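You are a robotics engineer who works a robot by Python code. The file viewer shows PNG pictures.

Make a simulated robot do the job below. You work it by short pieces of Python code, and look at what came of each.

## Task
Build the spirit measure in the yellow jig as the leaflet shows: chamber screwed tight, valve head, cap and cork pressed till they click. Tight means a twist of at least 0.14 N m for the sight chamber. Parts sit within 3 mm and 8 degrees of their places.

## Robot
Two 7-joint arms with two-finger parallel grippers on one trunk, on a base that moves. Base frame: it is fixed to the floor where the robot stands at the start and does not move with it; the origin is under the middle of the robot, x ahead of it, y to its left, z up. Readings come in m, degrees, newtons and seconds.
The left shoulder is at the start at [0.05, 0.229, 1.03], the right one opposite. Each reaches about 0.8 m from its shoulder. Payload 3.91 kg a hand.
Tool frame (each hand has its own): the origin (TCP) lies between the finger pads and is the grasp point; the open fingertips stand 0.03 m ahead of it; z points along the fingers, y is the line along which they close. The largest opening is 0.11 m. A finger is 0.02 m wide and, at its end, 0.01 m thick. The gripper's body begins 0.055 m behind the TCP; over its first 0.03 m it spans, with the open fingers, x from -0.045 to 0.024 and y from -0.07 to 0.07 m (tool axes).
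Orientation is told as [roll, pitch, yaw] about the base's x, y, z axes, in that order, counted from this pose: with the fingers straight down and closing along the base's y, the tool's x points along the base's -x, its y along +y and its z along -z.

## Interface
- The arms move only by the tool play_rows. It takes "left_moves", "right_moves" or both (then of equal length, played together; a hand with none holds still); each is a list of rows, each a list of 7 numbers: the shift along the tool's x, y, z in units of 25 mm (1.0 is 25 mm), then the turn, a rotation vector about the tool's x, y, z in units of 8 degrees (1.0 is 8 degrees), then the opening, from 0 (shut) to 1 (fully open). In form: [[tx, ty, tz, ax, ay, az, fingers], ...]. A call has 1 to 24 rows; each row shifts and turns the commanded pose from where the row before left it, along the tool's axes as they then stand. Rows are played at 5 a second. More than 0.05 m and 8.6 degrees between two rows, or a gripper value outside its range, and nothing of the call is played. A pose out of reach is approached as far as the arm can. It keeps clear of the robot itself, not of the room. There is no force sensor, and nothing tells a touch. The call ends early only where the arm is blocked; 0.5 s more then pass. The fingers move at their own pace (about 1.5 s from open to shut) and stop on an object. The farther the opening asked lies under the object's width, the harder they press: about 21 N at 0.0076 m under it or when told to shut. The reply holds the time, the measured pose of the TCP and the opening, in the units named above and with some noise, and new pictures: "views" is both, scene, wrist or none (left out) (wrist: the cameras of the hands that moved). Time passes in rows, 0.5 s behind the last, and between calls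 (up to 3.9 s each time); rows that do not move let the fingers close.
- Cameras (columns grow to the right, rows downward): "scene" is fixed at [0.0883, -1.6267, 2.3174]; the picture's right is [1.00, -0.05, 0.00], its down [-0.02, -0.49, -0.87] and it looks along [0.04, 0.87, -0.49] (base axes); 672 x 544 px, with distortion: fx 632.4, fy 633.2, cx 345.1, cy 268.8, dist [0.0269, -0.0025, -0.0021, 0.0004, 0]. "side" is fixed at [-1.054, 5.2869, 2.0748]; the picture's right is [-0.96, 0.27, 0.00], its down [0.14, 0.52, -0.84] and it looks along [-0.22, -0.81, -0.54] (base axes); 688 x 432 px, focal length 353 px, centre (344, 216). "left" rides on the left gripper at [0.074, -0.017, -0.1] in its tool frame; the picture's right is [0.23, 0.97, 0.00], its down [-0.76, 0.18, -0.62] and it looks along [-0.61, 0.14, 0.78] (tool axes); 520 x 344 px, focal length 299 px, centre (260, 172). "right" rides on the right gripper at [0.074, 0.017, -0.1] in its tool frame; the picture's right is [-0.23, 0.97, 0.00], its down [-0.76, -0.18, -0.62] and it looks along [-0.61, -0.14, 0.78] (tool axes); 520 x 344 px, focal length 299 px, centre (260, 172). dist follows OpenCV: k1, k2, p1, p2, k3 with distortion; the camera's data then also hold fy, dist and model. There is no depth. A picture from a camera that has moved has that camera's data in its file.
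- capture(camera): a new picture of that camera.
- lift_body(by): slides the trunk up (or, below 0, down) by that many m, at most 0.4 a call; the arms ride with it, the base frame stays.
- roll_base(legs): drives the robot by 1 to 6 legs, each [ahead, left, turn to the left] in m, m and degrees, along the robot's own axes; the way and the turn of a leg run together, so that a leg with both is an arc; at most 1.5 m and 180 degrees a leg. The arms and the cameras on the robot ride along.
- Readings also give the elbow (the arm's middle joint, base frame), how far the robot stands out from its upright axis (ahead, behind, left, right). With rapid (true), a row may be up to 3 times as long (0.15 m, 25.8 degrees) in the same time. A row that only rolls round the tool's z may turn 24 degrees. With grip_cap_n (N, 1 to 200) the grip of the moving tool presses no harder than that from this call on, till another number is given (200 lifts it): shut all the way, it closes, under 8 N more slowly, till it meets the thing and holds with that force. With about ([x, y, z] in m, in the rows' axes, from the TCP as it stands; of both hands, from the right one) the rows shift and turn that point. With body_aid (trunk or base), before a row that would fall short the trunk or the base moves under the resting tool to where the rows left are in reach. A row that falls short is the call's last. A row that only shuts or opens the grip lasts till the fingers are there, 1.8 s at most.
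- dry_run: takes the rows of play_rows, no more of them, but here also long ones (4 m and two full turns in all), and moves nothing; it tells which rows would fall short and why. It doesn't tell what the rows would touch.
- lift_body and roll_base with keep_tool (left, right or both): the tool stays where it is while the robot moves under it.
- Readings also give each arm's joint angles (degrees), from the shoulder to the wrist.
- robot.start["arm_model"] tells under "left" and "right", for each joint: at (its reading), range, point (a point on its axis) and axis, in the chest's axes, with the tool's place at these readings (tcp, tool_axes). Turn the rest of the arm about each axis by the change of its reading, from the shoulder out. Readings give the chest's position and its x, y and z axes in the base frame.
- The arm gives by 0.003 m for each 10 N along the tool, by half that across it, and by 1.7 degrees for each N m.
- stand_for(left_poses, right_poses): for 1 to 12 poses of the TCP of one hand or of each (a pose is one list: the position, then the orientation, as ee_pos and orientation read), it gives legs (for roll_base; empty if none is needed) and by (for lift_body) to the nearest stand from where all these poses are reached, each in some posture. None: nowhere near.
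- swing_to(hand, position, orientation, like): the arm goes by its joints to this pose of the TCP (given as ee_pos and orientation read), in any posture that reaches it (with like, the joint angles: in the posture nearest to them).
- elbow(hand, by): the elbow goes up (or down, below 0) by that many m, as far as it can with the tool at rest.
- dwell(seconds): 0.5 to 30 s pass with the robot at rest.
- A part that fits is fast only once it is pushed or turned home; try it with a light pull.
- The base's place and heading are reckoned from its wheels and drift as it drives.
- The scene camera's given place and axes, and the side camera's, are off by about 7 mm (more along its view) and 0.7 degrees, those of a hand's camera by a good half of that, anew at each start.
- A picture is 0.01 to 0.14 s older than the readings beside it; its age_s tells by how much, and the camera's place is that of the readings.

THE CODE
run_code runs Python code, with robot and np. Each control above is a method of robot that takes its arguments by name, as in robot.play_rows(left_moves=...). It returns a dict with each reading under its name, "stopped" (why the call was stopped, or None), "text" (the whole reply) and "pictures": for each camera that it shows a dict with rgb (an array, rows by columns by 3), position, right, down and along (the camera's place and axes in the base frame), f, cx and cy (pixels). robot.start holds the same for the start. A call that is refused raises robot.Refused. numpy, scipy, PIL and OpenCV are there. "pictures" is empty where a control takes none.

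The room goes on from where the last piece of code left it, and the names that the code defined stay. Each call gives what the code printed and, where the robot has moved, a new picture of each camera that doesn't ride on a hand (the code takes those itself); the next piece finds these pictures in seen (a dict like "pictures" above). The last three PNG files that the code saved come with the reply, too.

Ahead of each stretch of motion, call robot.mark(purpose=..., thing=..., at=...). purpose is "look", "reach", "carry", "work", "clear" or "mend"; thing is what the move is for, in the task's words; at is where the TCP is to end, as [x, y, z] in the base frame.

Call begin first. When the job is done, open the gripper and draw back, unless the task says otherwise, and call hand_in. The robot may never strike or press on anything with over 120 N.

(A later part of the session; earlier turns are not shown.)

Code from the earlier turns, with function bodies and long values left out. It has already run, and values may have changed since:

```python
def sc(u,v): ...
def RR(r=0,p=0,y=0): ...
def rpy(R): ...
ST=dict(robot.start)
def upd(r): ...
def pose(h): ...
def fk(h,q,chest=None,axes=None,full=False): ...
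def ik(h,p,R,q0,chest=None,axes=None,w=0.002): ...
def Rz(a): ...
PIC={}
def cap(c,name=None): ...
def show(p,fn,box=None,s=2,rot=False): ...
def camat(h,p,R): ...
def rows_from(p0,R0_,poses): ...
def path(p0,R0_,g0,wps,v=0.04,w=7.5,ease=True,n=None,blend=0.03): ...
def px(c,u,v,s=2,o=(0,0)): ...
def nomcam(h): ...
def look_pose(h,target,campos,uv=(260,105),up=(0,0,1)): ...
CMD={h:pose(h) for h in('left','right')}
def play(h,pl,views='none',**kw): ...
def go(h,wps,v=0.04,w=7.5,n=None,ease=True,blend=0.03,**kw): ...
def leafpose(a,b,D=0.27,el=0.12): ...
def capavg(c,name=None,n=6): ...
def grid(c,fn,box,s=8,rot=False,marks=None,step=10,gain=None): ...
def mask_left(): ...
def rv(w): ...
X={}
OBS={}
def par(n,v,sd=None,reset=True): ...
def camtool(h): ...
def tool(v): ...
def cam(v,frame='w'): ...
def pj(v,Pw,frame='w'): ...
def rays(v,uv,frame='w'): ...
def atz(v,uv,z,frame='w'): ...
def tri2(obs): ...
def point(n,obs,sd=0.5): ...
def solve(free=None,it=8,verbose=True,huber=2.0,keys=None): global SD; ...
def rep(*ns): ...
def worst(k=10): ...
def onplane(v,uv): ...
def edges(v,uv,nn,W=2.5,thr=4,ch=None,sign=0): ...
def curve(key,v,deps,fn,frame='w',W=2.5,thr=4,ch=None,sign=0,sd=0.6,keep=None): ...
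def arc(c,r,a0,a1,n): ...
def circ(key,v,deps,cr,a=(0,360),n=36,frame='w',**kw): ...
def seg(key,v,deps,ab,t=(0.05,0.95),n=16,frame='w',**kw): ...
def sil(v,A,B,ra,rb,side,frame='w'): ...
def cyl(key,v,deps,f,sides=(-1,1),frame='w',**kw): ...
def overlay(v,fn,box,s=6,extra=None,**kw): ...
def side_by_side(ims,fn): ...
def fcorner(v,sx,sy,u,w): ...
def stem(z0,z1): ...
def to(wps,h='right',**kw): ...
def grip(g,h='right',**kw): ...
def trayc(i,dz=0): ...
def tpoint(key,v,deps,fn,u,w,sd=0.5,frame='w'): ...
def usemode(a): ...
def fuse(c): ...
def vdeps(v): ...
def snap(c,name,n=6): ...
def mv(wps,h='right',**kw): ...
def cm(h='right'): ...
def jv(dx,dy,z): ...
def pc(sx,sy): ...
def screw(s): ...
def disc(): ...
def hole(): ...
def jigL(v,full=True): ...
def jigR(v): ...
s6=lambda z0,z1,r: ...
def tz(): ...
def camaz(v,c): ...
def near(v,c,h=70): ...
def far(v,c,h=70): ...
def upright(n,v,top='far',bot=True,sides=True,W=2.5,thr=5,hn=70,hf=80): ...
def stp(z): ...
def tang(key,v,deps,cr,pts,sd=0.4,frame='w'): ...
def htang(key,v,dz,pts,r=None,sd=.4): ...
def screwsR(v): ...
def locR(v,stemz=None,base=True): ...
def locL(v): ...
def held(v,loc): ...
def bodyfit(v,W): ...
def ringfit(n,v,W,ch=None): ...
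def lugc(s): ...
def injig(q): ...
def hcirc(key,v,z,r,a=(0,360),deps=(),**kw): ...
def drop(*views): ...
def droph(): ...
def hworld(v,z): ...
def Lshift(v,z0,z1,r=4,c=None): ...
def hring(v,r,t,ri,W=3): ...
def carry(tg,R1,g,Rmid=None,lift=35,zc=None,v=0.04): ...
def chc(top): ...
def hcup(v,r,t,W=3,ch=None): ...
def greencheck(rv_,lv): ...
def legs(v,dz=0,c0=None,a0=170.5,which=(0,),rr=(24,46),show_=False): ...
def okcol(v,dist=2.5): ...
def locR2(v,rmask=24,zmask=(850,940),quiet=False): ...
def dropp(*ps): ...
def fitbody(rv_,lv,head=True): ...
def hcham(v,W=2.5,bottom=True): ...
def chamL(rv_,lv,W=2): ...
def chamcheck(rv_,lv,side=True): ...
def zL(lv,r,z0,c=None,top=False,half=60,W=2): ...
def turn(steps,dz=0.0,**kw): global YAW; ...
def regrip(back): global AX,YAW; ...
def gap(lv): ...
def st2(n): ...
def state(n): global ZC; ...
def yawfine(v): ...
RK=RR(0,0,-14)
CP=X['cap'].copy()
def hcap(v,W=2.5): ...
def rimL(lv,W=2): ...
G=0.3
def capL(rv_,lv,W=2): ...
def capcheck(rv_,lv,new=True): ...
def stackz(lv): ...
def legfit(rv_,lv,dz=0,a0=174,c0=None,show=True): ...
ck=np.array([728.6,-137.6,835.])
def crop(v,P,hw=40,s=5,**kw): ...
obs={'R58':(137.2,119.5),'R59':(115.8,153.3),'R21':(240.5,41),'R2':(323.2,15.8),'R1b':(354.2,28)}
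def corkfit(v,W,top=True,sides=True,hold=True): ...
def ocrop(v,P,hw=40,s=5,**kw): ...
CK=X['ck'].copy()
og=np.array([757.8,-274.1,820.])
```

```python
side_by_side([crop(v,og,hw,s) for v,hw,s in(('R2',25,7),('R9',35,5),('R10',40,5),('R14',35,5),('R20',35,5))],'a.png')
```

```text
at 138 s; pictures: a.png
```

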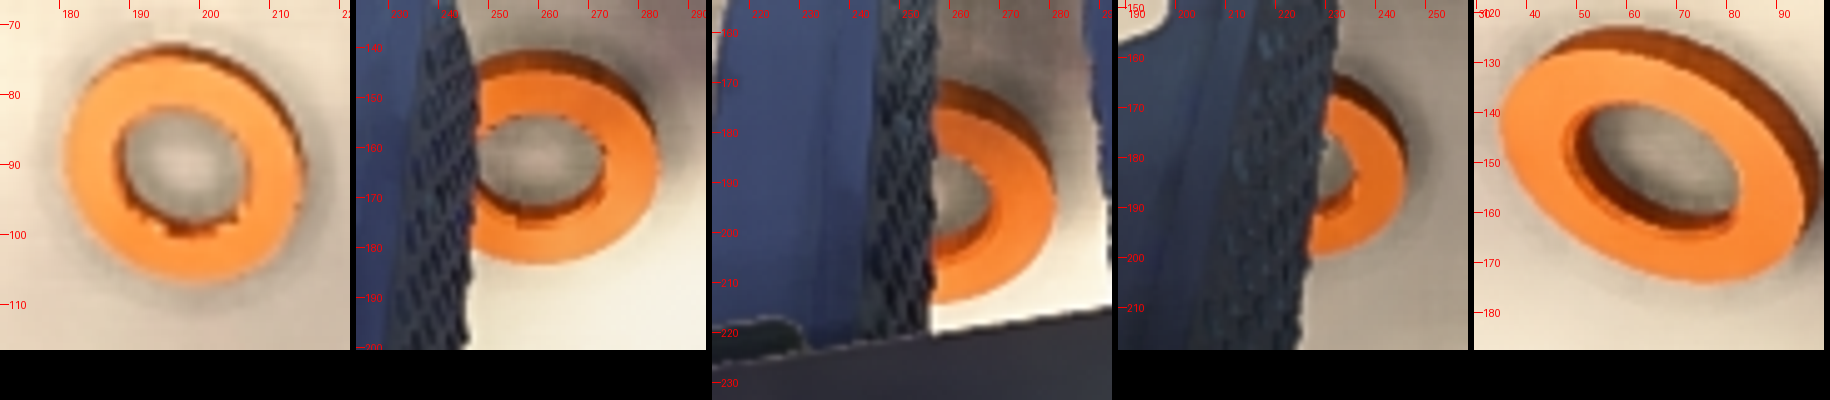

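```python
dropp('og');par('og',[757.8,-274.1,17,5.5,9.5],[2,2,2,2,1.5])
for W in(3,2,1.5):
    for v in('R2','R20','R21','R58'): ringfit('og',v,W)
    solve(free=['og'],verbose=False)
print(X['og'].round(2),[(k,round(float(np.sqrt(np.mean(o[1]()**2))),1)) for k,o in OBS.items() if 'og' in o[0]])
side_by_side([ocrop(v,og,hw,s) for v,hw,s in(('R2',25,7),('R20',35,6),('R21',38,6),('R58',30,6))],'a.png')
print('q now',ST['right_joint angles'])
for yaw in(-14,-5,0,10):
    print(yaw,ik('right',np.array([728.5,-136.9,860])/1000,RR(0,0,yaw),ST['right_joint angles']))
for v in('R58','R59','R20','R21','R9','R14'):
    p,R=tool(v);print(v,p.round(1),rpy(R).round(1),'true-cmd',(p-PIC[v]['cmd'][0]*1000).round(2))
```

```text
[ 756.61 -272.73   17.5     5.27   10.06] [(('ogt', 'R2'), 0.3), (('ogh', 'R2'), 0.7), (('ogb', 'R2'), 0.5), (('ogt', 'R20'), 0.6), (('ogh', 'R20'), 0.5), (('ogb', 'R20'), 0.5), (('ogt', 'R21'), 0.6), (('ogh', 'R21'), 0.5), (('ogb', 'R21'), 0.3), (('ogt', 'R58'), 0.4), (('ogh', 'R58'), 0.7), (('ogb', 'R58'), 0.4)]
q now [105.6, -4.0, -89.3, 66.8, -75.4, 95.6, -102.6]
-14 (array([  99.,   45.,  -96.,  114.,  -84.,   87., -105.]), 0.0, 0.0)
-5 (array([  99.,   45.,  -96.,  114.,  -85.,   87., -114.]), 0.0, 0.0)
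0 (array([  98.,   45.,  -96.,  114.,  -85.,   88., -119.]), 0.0, 0.0)
10 (array([  98.,   45.,  -96.,  114.,  -85.,   88., -129.]), 0.0, 0.0)
R58 [764.9 -80.6 881.6] [  0.3  -0.  -13.9] true-cmd [-0.09  0.94 -2.36]
R59 [765.3 -82.8 850.5] [  0.2  -0.  -14. ] true-cmd [-0.11 -0.67  0.56]
R20 [ 781.3 -147.9  865.9] [ 0.5  0.1 -9.4] true-cmd [ 0.84 -0.57 -2.1 ]
R21 [ 781.8 -146.8  847.6] [ 0.2 -0.  -9.4] true-cmd [ 0.82 -0.03 -0.39]
R9 [ 712.  -249.2  885.5] [-0.   0.  -9.3] true-cmd [ 0.6  -1.23  0.53]
R14 [ 767.3 -194.2  890.3] [ -0.1   0.1 -59.8] true-cmd [ 1.11  1.26 -1.65]
at 138 s; pictures: a.png
```

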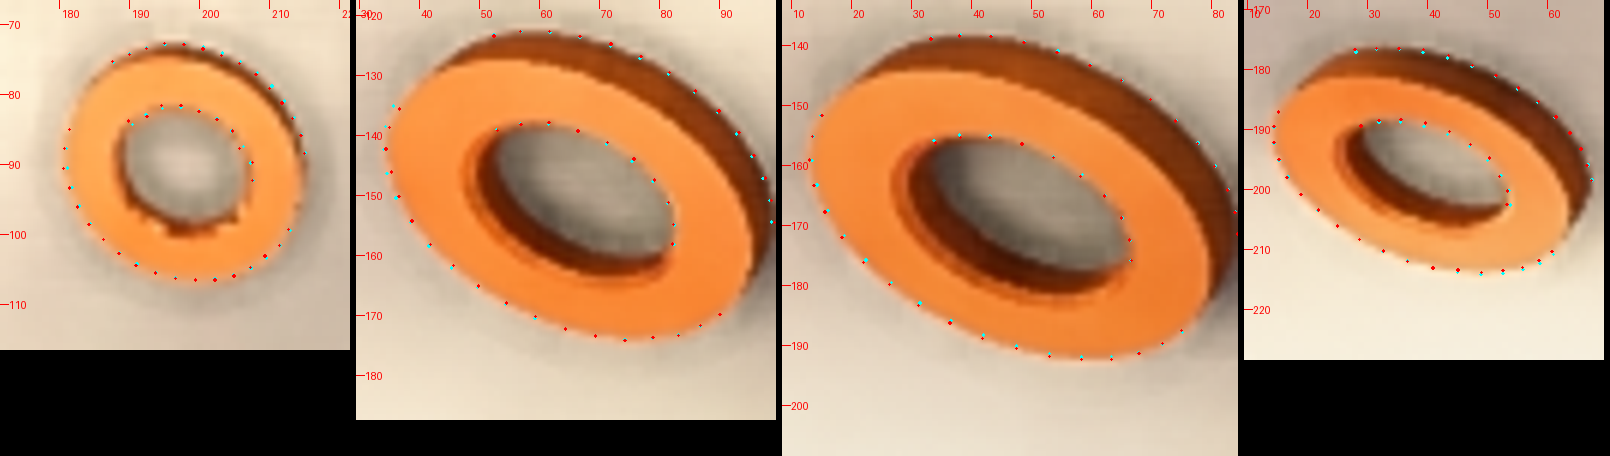

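```python
OG=X['og'].copy()
c=cm().copy()
dn=c+[0.2,0.2,-3.6]
robot.mark(purpose='work',thing='cap',at=list(dn/1000))
mv([(dn,RK,G)],v=0.002,blend=0.0005)
robot.mark(purpose='clear',thing='cap',at=list((dn+[0,0,35])/1000))
play('right',[(dn/1000,RK,0.56)])
tg=np.array([CK[0]-0.4,CK[1],861.0])
pl=path(*CMD['right'],0.56,[((dn+[0,0,42])/1000,RK,0.56),((dn+[-25,-70,40])/1000,RK,0.5),((tg+[3,10,55])/1000,RK,0.38),((tg+[0,0,25])/1000,RK,0.34),(tg/1000,RK,0.34)],v=0.04,blend=0.018)
for p,R,g in pl: print((p*1000).round(1),round(g,2))
```

```text
right t 139.2 pos [0.8144 0.102  0.9538] rpy [-0.1, -0.1, -14.0] w 0.0488 err mm [ 0.3 -0.8  0.4] q [105.4, -4.3, -89.6, 66.5, -75.7, 95.5, -102.5]
right t 139.8 pos [0.8144 0.1043 0.9545] rpy [-0.1, -0.1, -14.0] w 0.0618 err mm [0.3 1.5 1.1] q [105.4, -4.5, -89.6, 66.3, -75.7, 95.5, -102.5]
[814.1 102.8 971.7] 0.56
[809.4  89.8 994. ] 0.55
[797.5  56.4 994.1] 0.52
[785.5  23.1 988.1] 0.49
[774.1  -8.3 973.5] 0.47
[762.8 -39.5 958.3] 0.45
[751.5 -70.8 943.2] 0.42
[ 740.1 -102.1  928.1] 0.4
[ 730.9 -128.   907.7] 0.37
[ 728.1 -136.9  873.8] 0.34
[ 728.1 -136.9  861. ] 0.34
at 140 s; pictures: scene, side
```

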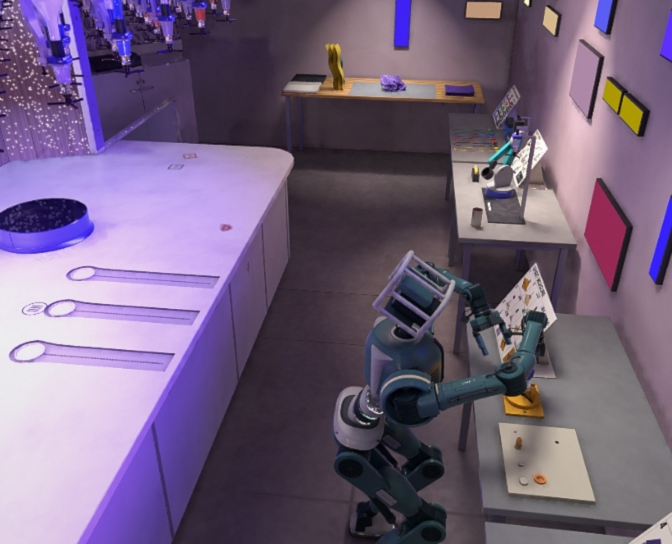

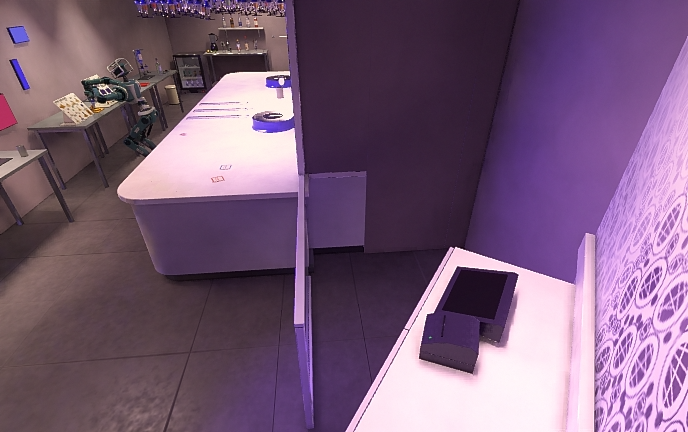

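```python
robot.mark(purpose='reach',thing='cork',at=list(tg/1000))
pl=path(*CMD['right'],0.56,[((dn+[0,0,42])/1000,RK,0.56),((dn+[-25,-70,40])/1000,RK,0.5),((tg+[3,10,58])/1000,RK,0.38),((tg+[0,0,30])/1000,RK,0.34)],v=0.04,blend=0.018,n=9)
pl=pl+[((tg+[0,0,z])/1000,RK,0.34) for z in(15,5,0)]
for p,R,g in pl: print((p*1000).round(1),round(g,2))
play('right',pl)
snap('right','R67');snap('left','L67');locL('L67')
vdeps('R67')
side_by_side([grid(PIC['R67'],None,(170,20,370,220),4),grid(PIC['L67'],None,(215,10,345,175),5,rot=True)],'a.png')
```

```text
[814.1 102.8 974.5] 0.56
[806.9  82.7 994.8] 0.54
[792.7  43.  993.1] 0.51
[779.2   5.6 980.7] 0.48
[766.  -30.8 963.8] 0.45
[752.8 -67.2 946.8] 0.42
[ 739.6 -103.5  929.9] 0.4
[ 729.6 -132.   904.9] 0.36
[ 728.1 -136.9  891. ] 0.34
[ 728.1 -136.9  876. ] 0.34
[ 728.1 -136.9  866. ] 0.34
[ 728.1 -136.9  861. ] 0.34
right t 142.7 pos [ 0.728  -0.1376  0.8605] rpy [0.2, 0.1, -13.9] w 0.0376 err mm [-0.1 -0.7 -0.5] q [97.3, 44.7, -94.9, 113.9, -85.0, 88.0, -105.3]
L67 [-0.01 -0.   -0.08  0.    0.01  0.  ]
at 143 s; pictures: scene, side, a.png
```

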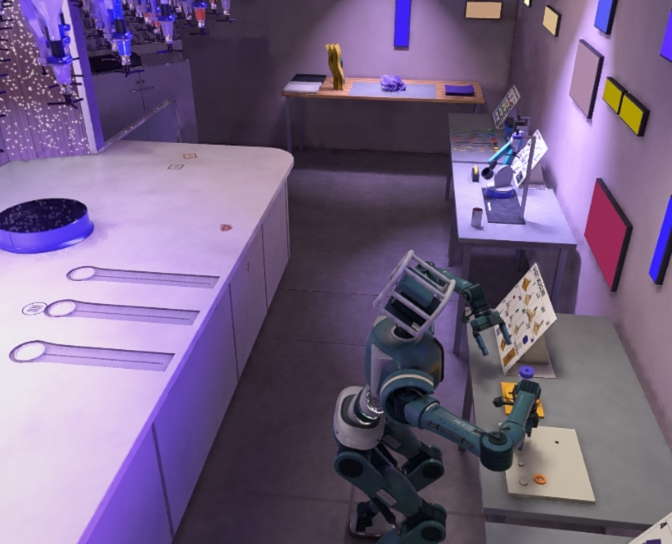

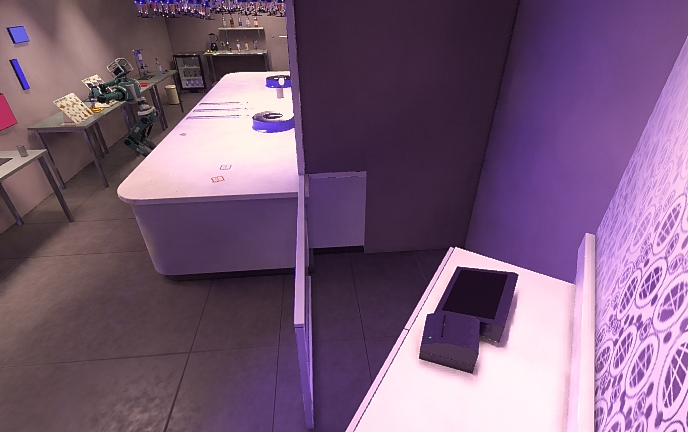

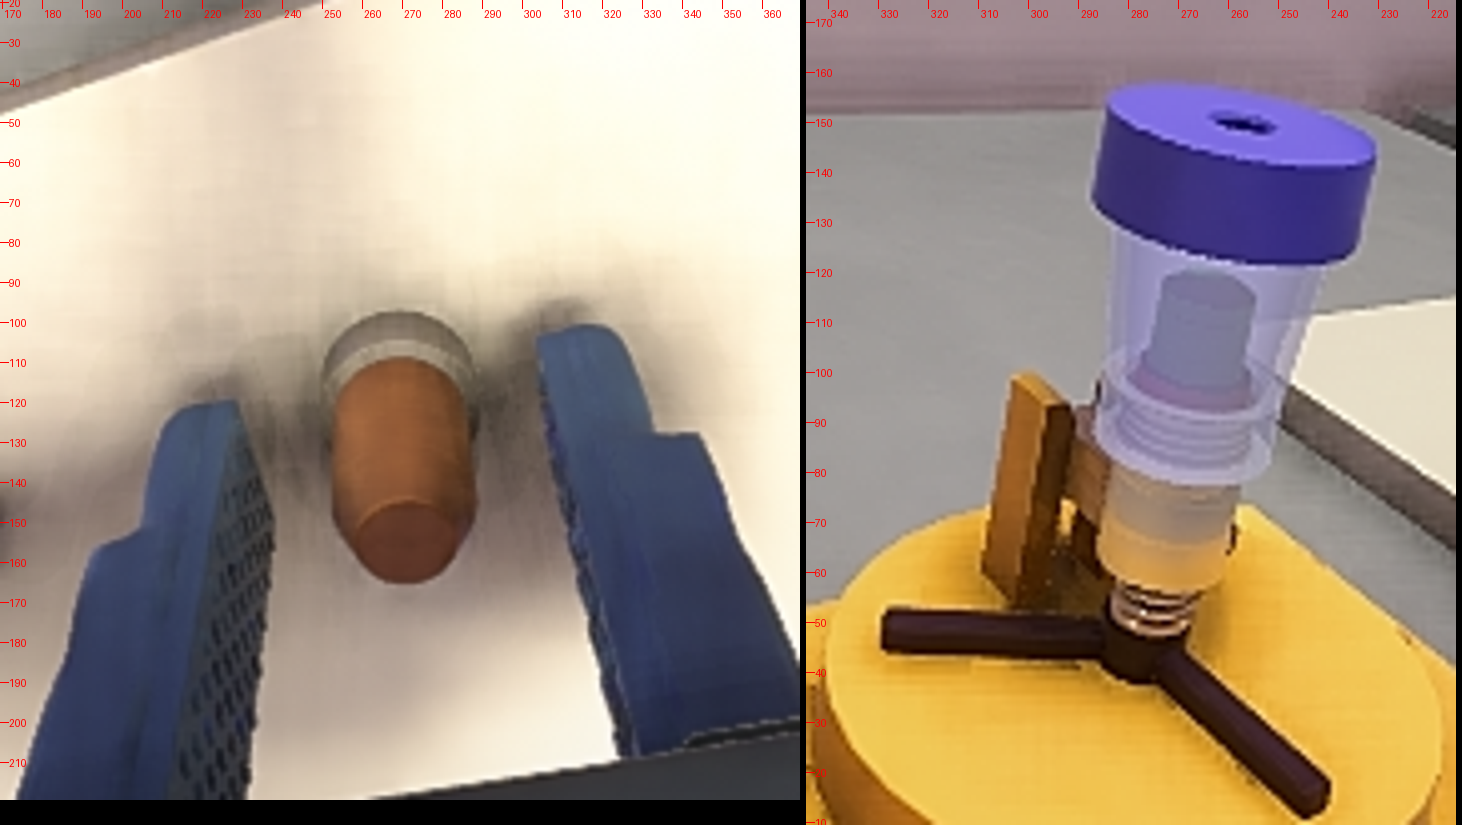

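```python
for W in(3,2):
    corkfit('R67',W);solve(free=['v_R67'],verbose=False)
p,R=tool('R67');print(p.round(2),'true-cmd',(p-cm()).round(2),'cork foot in tool',(R.T@(np.r_[CK[:2],825.3]-p)).round(2),[(k,round(float(np.sqrt(np.mean(o[1]()**2))),1)) for k,o in OBS.items() if k[-1]=='R67'])
overlay('R67','a.png',(220,80,320,180),7)
# cap on the stack from the left camera
dropp('cs');par('cs',[813.8,101.9,920.6],[1,1,1])
for W in(2,1.5):
    circ('csb','L67',['cs'],lambda:(*X['cs'],CP[2]),a=near('L67',X['cs'],70),n=20,W=W,thr=10)
    circ('cst','L67',['cs'],lambda:(X['cs'][0],X['cs'][1],X['cs'][2]+CP[3],CP[2]),a=(0,360),n=30,W=W,thr=10)
    solve(free=['cs'],verbose=False)
print('cap',X['cs'].round(2),SD['cs'].round(2));legfit(None,'L67',show=False)
```

```text
[ 728.03 -137.44  861.22] true-cmd [-0.06 -0.51  0.22] cork foot in tool [-0.41  0.46 35.92] [(('ckt', 'R67'), 1.1), (('cks-1', 'R67'), 1.5), (('cks1', 'R67'), 0.8), (('holb', 'R67'), 0.4), (('holt', 'R67'), 0.6)]
cap [813.24 101.72 920.65] [0.57 0.67 0.29]
legs [813.53 101.96 833.1  173.48   3.94] sd [1.26 1.38 1.09 0.79 0.08] jig [813.61 101.94 829.17  59.51   5.68] [(('lg0-1', 'L67'), 0.12), (('lg01', 'L67'), 0.19), (('lg2-1', 'L67'), 0.29), (('lg21', 'L67'), 0.36)]
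at 143 s; pictures: a.png
```

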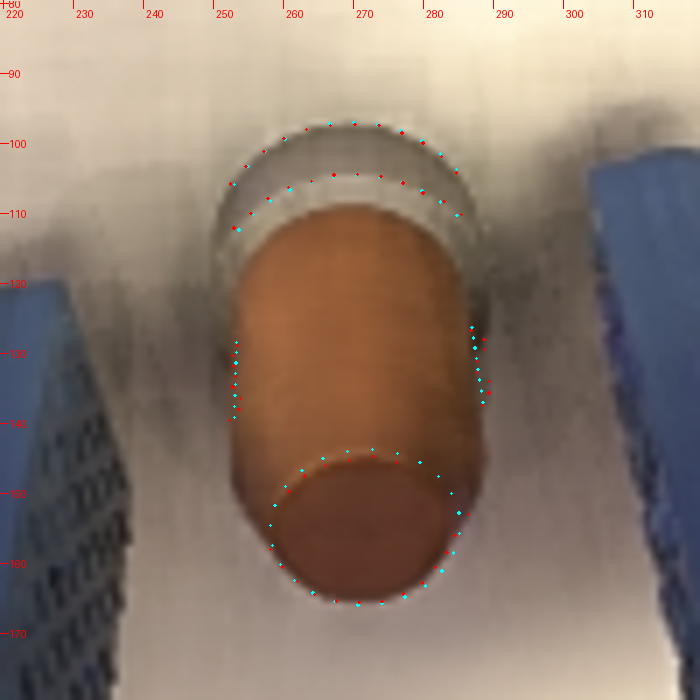

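```python
GC=0.06
c=cm().copy()
robot.mark(purpose='reach',thing='cork',at=list(c/1000))
play('right',[(c/1000,RK,GC)])
snap('right','R68');vdeps('R68')
print(ST['right_width'])
assert 0.013<ST['right_width']<0.02
tg=np.array([813.6+0.3-0.6,101.8-0.4,990.0])
robot.mark(purpose='carry',thing='cork',at=list(tg/1000))
pl=[((c+[0,0,5])/1000,RK,GC),((c+[0,0,18])/1000,RK,GC)]
mid=c+(tg-c)*0.2;mid[2]=965
pl+=path((c+[0,0,18])/1000,RK,GC,[((c+[0,0,45])/1000,RK,GC),(mid/1000,RK,GC),((tg+[-12,-40,12])/1000,RK,GC),((tg+[0,0,8])/1000,RK,GC)],v=0.04,blend=0.02)
pl+=[((tg+[0,0,3])/1000,RK,GC),(tg/1000,RK,GC)]
for p,R,g in pl: print((p*1000).round(1))
play('right',pl)
snap('right','R69');snap('left','L69');locR2('R69',30,(850,950));locL('L69')
side_by_side([grid(PIC['R69'],None,(200,30,340,200),5),grid(PIC['L69'],None,(215,110,305,215),8,rot=True)],'a.png')
```

```text
right t 143.5 pos [ 0.7281 -0.1376  0.8606] rpy [0.2, 0.1, -13.9] w 0.0167 err mm [ 0.  -0.7 -0.4] q [97.3, 44.7, -94.9, 113.9, -85.0, 88.0, -105.3]
0.0167
[ 728.1 -136.9  866. ]
[ 728.1 -136.9  879. ]
[ 728.8 -135.   898.1]
[ 735.2 -117.   930.7]
[744.4 -91.5 958.8]
[756.8 -58.  972.7]
[770.3 -21.8 981.6]
[783.8  14.5 990.5]
[797.2  50.8 998.9]
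[809.3  88.1 999.3]
[813.3 101.4 998. ]
[813.3 101.4 993. ]
[813.3 101.4 990. ]
right t 146.5 pos [0.8131 0.1022 0.99  ] rpy [0.1, 0.0, -14.0] w 0.0167 err mm [-0.2  0.8  0. ] q [108.3, -5.0, -87.3, 63.7, -74.0, 98.9, -103.8]
R69 tool [813.04 101.95 990.98] [  0.03  -0.05 -14.  ] rel cmd [-0.26  0.55  0.98] sd [0.23 0.23 0.23] rms [0.2, 0.3, 0.1, 0.3, 0.3, 0.3]
L69 [-0.01  0.02 -0.05  0.    0.01  0.  ]
at 147 s; pictures: scene, side, a.png
```

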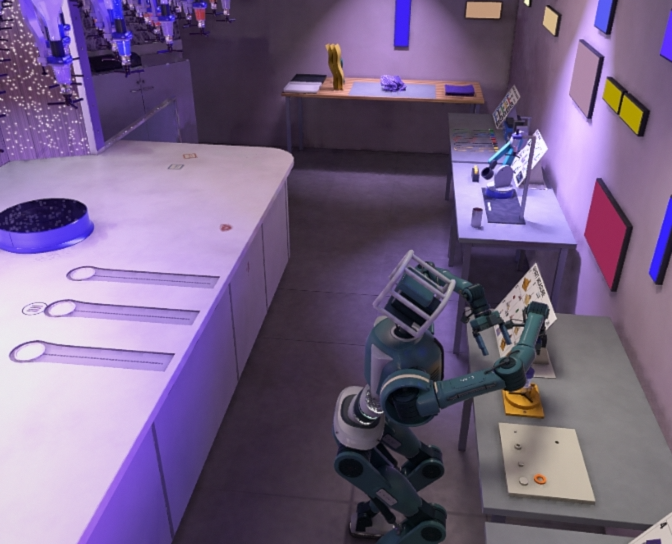

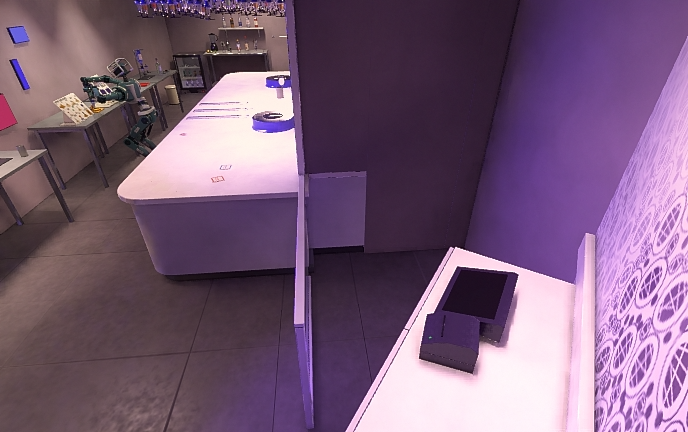

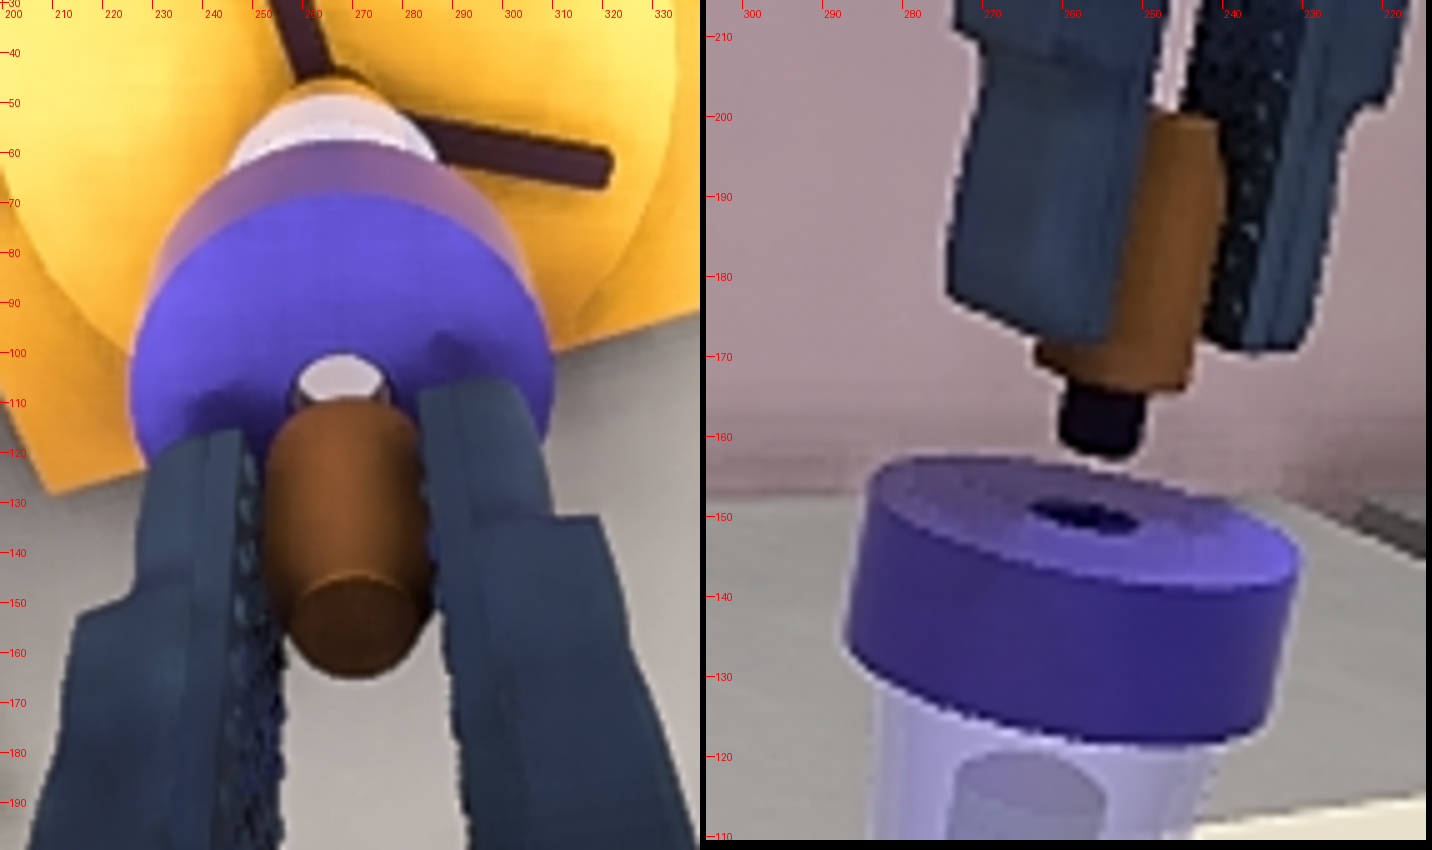

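```python
HCK=855.04-825.3
def capfit(rv_,lv,a_top=(110,260)):
    c0=X['cs'].copy();dropp('cs');par('cs',c0,[1,1,.5])
    for W in(2,1.5):
        circ('csb',lv,['cs'],lambda:(*X['cs'],CP[2]),a=near(lv,X['cs'],70),n=20,W=W,thr=10)
        circ('cst',lv,['cs'],lambda:(X['cs'][0],X['cs'][1],X['cs'][2]+CP[3],CP[2]),a=near(lv,X['cs'],70),n=16,W=W,thr=10)
        cyl('css',lv,['cs'],lambda:(X['cs']+[0,0,2],X['cs']+[0,0,15],CP[2],CP[2]),n=6,W=W,thr=10)
        circ('csb',rv_,['cs'],lambda:(*X['cs'],CP[2]),a=near(rv_,X['cs'],45),n=16,W=W,thr=10)
        circ('cst',rv_,['cs'],lambda:(X['cs'][0],X['cs'][1],X['cs'][2]+CP[3],CP[2]),a=near(rv_,X['cs'],85),n=24,W=W,thr=8)
        solve(free=['cs'],verbose=False)
    print('cap',X['cs'].round(2),SD['cs'].round(2))
def corkcheck(rv_,lv,peg=True):
    h0=X['h'].copy();droph();par('h',h0,[.7,.3,1.5])
    if peg: par('peg',[5,9],[1,3])
    for W in(2.5,2,1.5):
        hcirc('hb',rv_,0,CK[2],a=(-45,65),n=14,W=W,thr=10)
        hcirc('ht',rv_,-HCK,6.1,a=(120,250),n=12,W=W,thr=10)
        circ('hbl',lv,['h'],lambda:(*hworld(rv_,0),CK[2]),a=(190,215) if peg else (120,215),n=6,W=W,thr=10)
        cyl('hs',lv,['h'],lambda:(hworld(rv_,-1),hworld(rv_,-4.5),CK[2],CK[2]),n=4,W=W,thr=10)
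        if peg:
            cyl('hp',lv,['h','peg'],lambda:(hworld(rv_,2.5),hworld(rv_,6.5),X['peg'][0],X['peg'][0]),n=5,W=W,thr=10)
            circ('hpb',lv,['h','peg'],lambda:(*hworld(rv_,X['peg'][1]),X['peg'][0]-1),a=near(lv,X['cs'],40),n=5,W=W,thr=10)
        solve(free=['h']+(['peg'] if peg else []),verbose=False)
    print('in hand',X['h'].round(2),'foot',hworld(rv_,0).round(2),'peg',X['peg'].round(2),'foot - cap top',(hworld(rv_,0)-X['cs']-[0,0,CP[3]]).round(2))
    side_by_side([overlay(rv_,None,(210,45,330,185),6),overlay(lv,None,(220,110,300,205),9,rot=True)],'a.png')
capfit('R69','L69');X['h']=np.array([-0.4,0.,35.9]);corkcheck('R69','L69')
```

```text
cap [813.61 101.35 920.45] [0.09 0.1  0.13]
in hand [-0.15  0.17 35.89] foot [813.26 102.1  955.1 ] peg [4.79 8.98] foot - cap top [-0.34  0.74 17.01]
at 147 s; pictures: a.png
```

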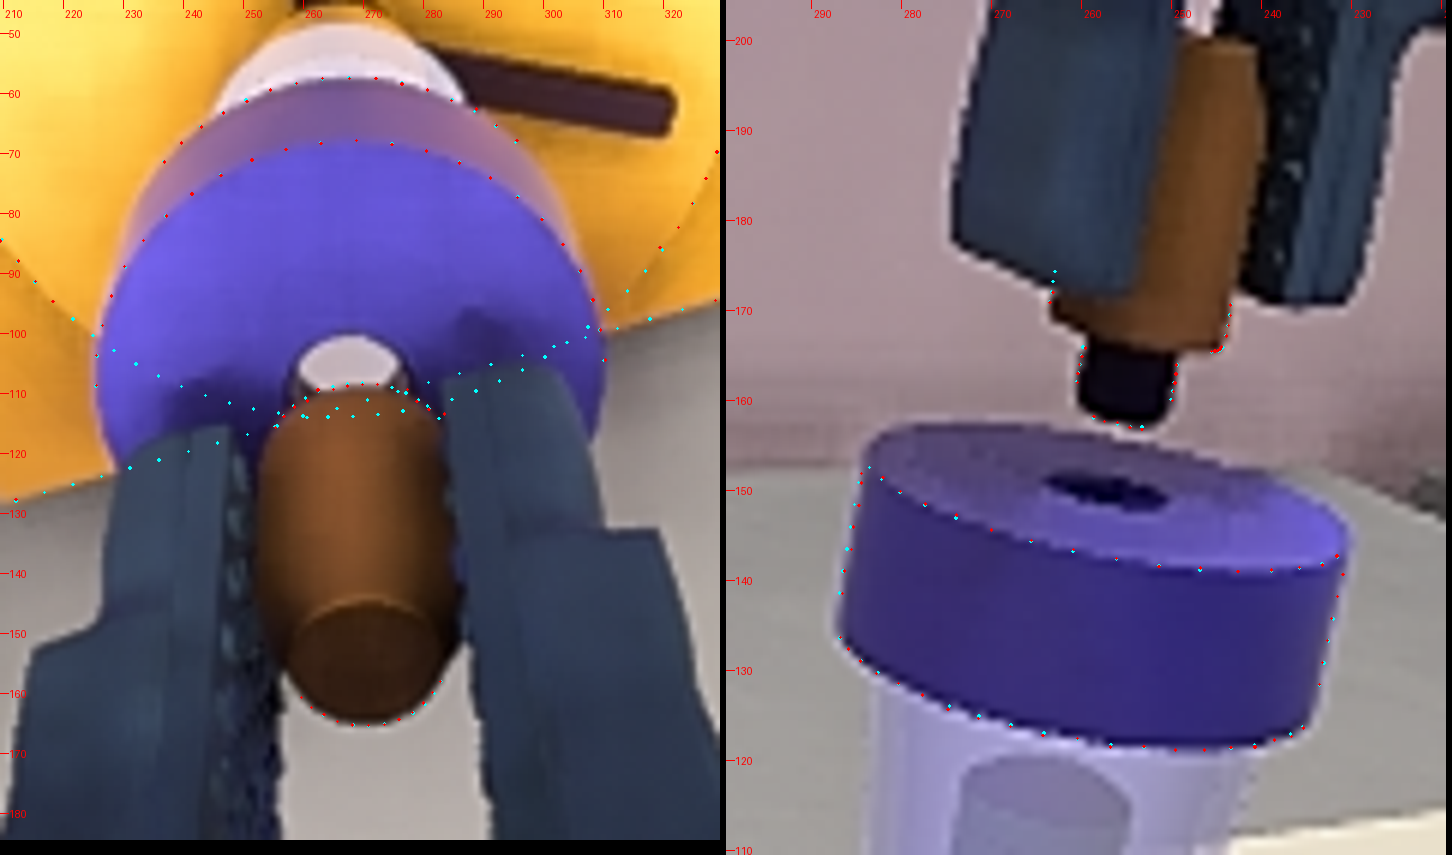

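```python
c=cm().copy()
tg=c+[0.35,-0.7,-7.0]
robot.mark(purpose='carry',thing='cork',at=list(tg/1000))
mv([(c+[0.35,-0.7,-3],RK,GC),(tg,RK,GC)],v=0.003,blend=0.0005)
snap('right','R70');snap('left','L70');locR2('R70',30,(850,950));locL('L70')
capfit('R70','L70')
print('foot - cap top',(hworld('R70',0)-X['cs']-[0,0,CP[3]]).round(2))
side_by_side([grid(PIC['R70'],None,(210,45,330,185),6),grid(PIC['L70'],None,(220,110,300,205),9,rot=True,marks=[pj('L70',arc(hworld('R70',0),CK[2],0,360,24)[0])])],'a.png')
```

```text
right t 147.5 pos [0.8125 0.1022 0.983 ] rpy [0.1, 0.1, -14.0] w 0.0167 err mm [-1.1  1.5  0. ] q [107.7, -4.4, -87.6, 64.8, -74.3, 98.3, -103.4]
R70 tool [812.72 100.19 984.  ] [ -0.05  -0.05 -14.01] rel cmd [-0.93 -0.51  1.  ] sd [0.23 0.22 0.22] rms [0.2, 0.2, 0.1, 0.2, 0.2, 0.2]
L70 [ 0.04  0.04 -0.08  0.    0.01  0.01]
cap [813.43 101.6  920.55] [0.09 0.1  0.13]
foot - cap top [-0.5  -1.32  9.93]
at 148 s; pictures: scene, side, a.png
```

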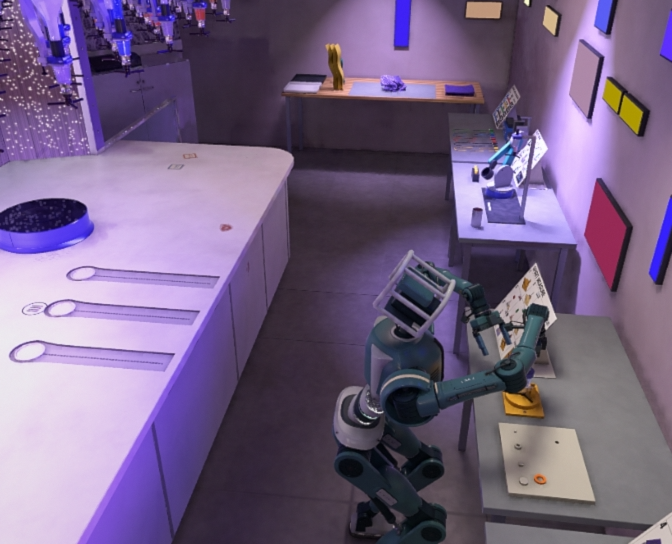

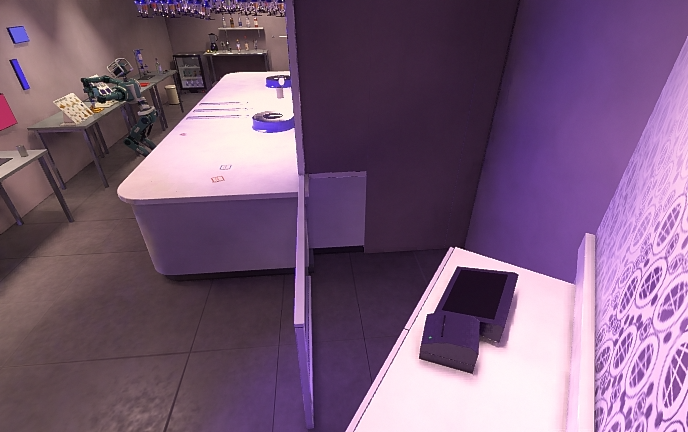

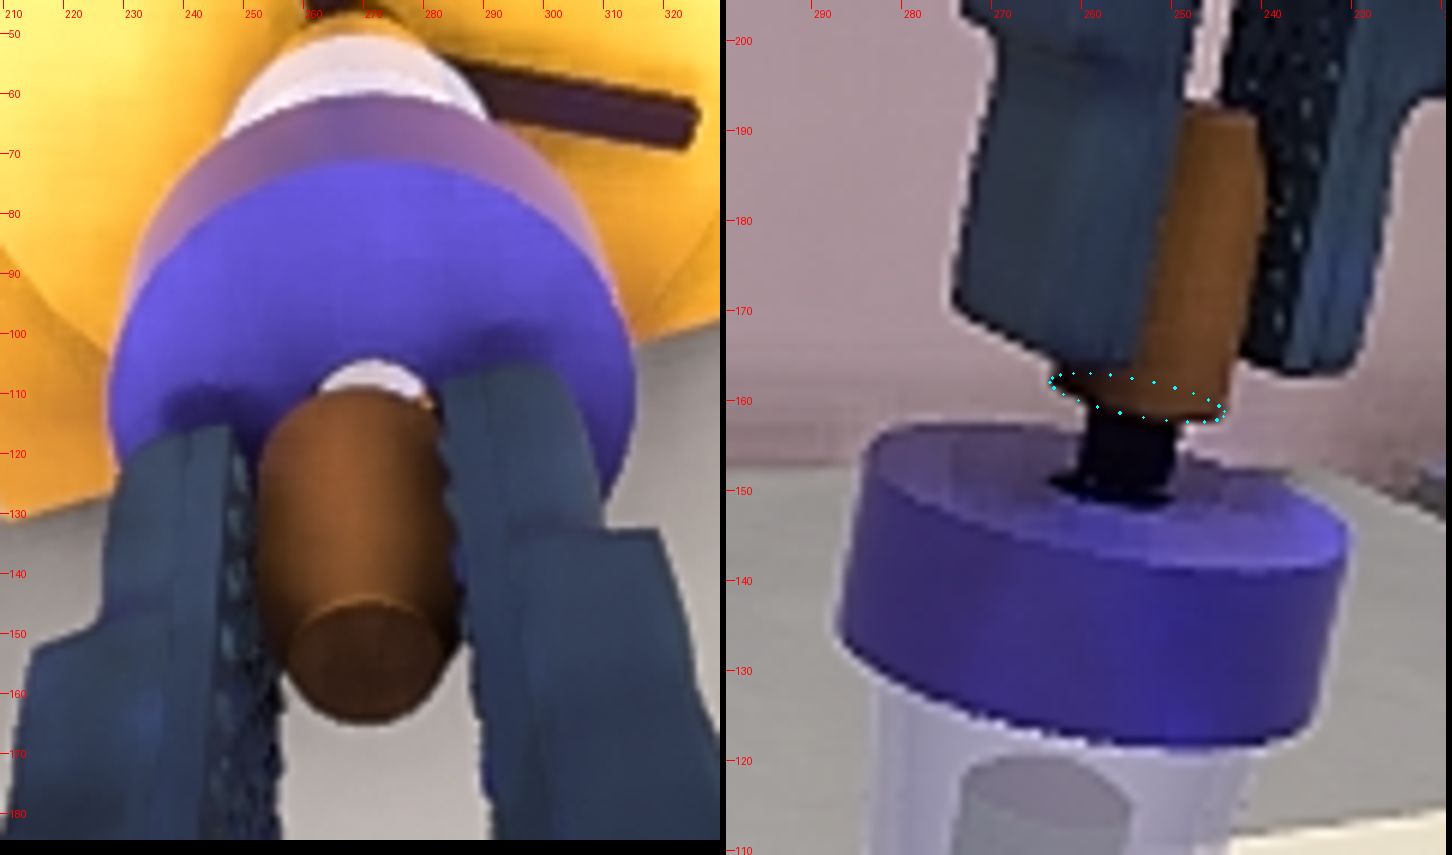

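```python
c=cm().copy()
tg=c+[0.5,1.0,-13.0]
robot.mark(purpose='work',thing='cork',at=list(tg/1000))
mv([(c+[0.5,1.0,-0.7],RK,GC),(tg,RK,GC)],v=0.0024,blend=0.0005)
def corkstate(rv_,lv,prev=None):
    snap('right',rv_);snap('left',lv);locR2(rv_,30,(850,955));locL(lv)
    h0=X['h'].copy();droph();par('h',h0,[.3,.2,1.5])
    for W in(2.5,2):
        hcirc('ht',rv_,-HCK,6.1,a=(120,250),n=12,W=W,thr=10);hcirc('hb',rv_,0,CK[2],a=(-45,65),n=14,W=W,thr=10)
        solve(free=['h'],verbose=False)
    capfit(rv_,lv)
    print('in hand',X['h'].round(2),'foot',hworld(rv_,0).round(2),'foot - cap top',(hworld(rv_,0)-X['cs']-[0,0,CP[3]]).round(2))
    side_by_side([grid(PIC[rv_],None,(210,45,330,185),5)]+[grid(PIC[v],None,(220,35,305,200),6,rot=True) for v in([prev] if prev else [])+[lv]],'a.png')
corkstate('R71','L71','L70')
```

```text
right t 149.1 pos [0.8129 0.1026 0.9734] rpy [0.1, 0.1, -14.0] w 0.0167 err mm [-1.2  0.9  3.4] q [106.7, -4.5, -88.1, 65.0, -74.9, 97.4, -103.3]
R71 tool [813.64 101.29 974.56] [  0.03   0.06 -14.01] rel cmd [-0.51 -0.41  4.56] sd [0.22 0.21 0.21] rms [0.2, 0.2, 0.1, 0.2, 0.2, 0.2]
L71 [-0.04 -0.11  0.02 -0.01  0.01 -0.  ]
cap [813.99 101.35 920.41] [0.09 0.1  0.13]
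in hand [-0.34  0.14 36.13] foot [813.97 101.38 938.43] foot - cap top [-0.02  0.03  0.39]
at 149 s; pictures: scene, side, a.png
```

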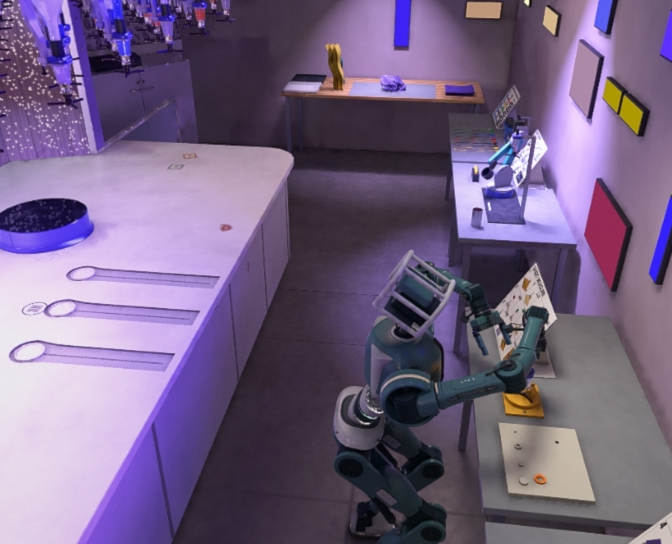

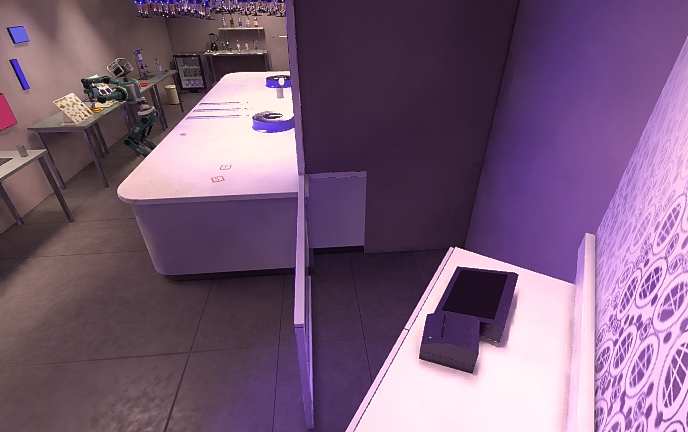

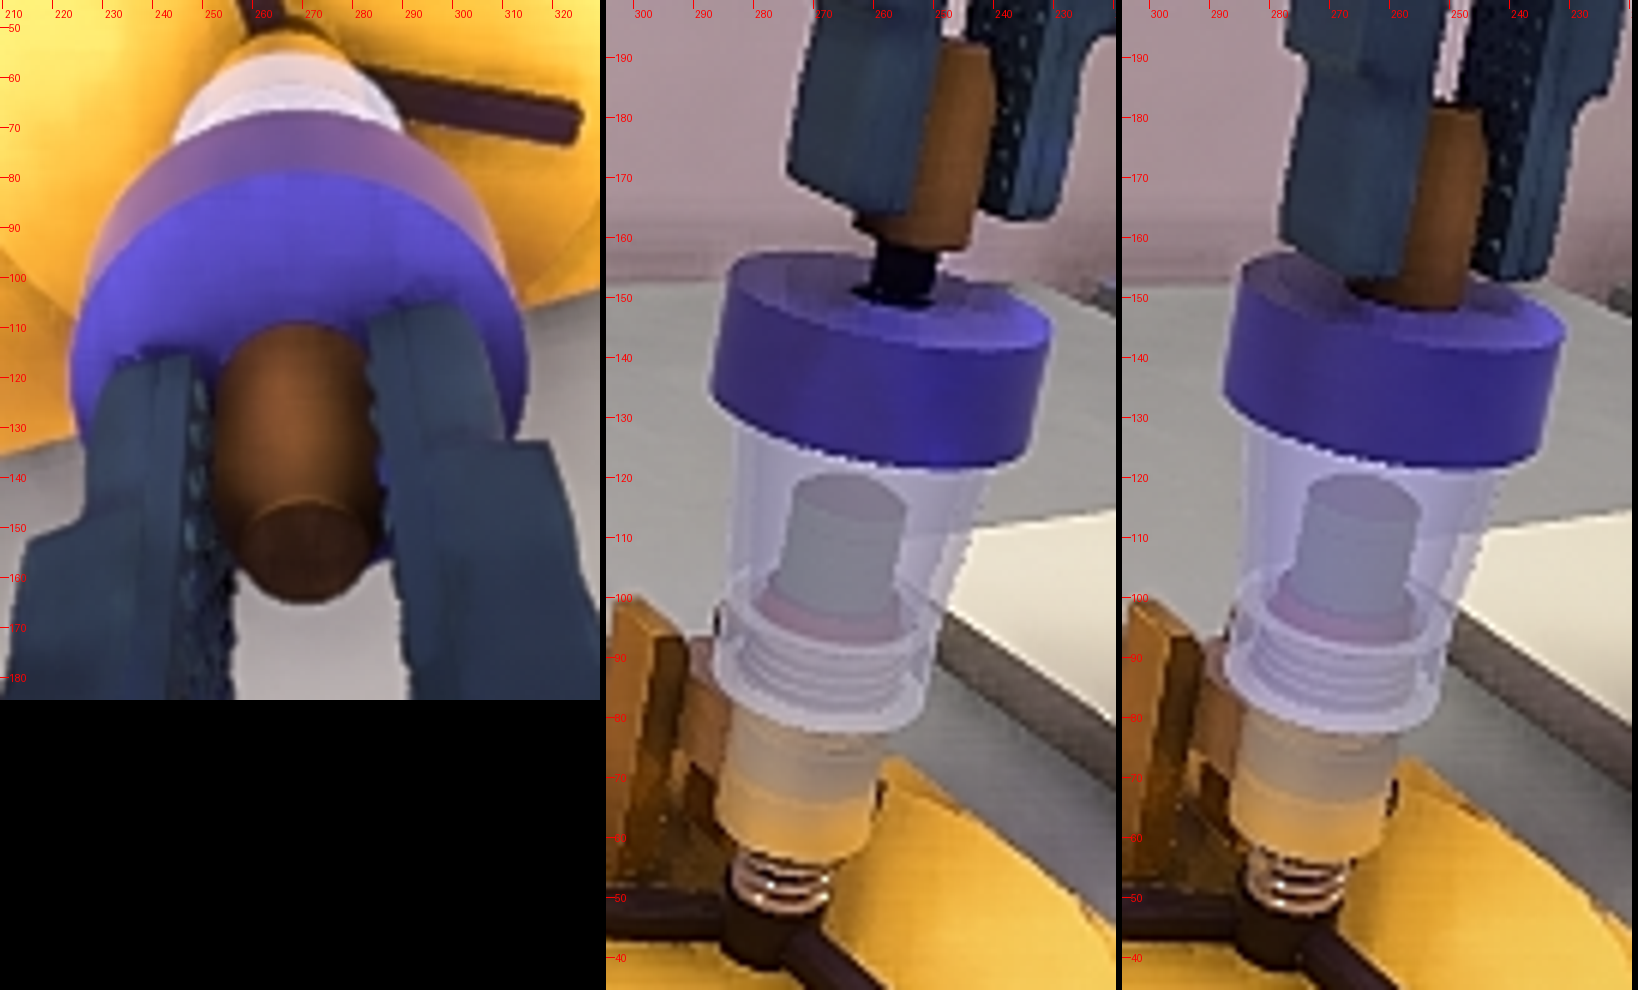

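```python
c=cm().copy()
tg=c+[0,0.1,-5.7]
robot.mark(purpose='work',thing='cork',at=list(tg/1000))
mv([(tg,RK,GC)],v=0.0018,blend=0.0005)
corkstate('R72','L72','L71')
```

```text
right t 150.3 pos [0.8124 0.1023 0.9733] rpy [0.2, -0.1, -14.1] w 0.0167 err mm [-1.7  0.5  9. ] q [106.6, -4.3, -88.1, 65.5, -75.1, 97.1, -103.1]
R72 tool [812.97 101.18 974.54] [  0.23  -0.2  -14.06] rel cmd [-1.18 -0.62 10.24] sd [0.22 0.21 0.21] rms [0.2, 0.2, 0.1, 0.2, 0.2, 0.2]
L72 [-0.2  -0.25  0.07 -0.02  0.01 -0.02]
cap [813.64 101.31 920.1 ] [0.09 0.1  0.13]
in hand [-0.44  0.12 36.29] foot [813.59 101.3  938.25] foot - cap top [-0.05 -0.01  0.52]
at 150 s; pictures: scene, side, a.png
```

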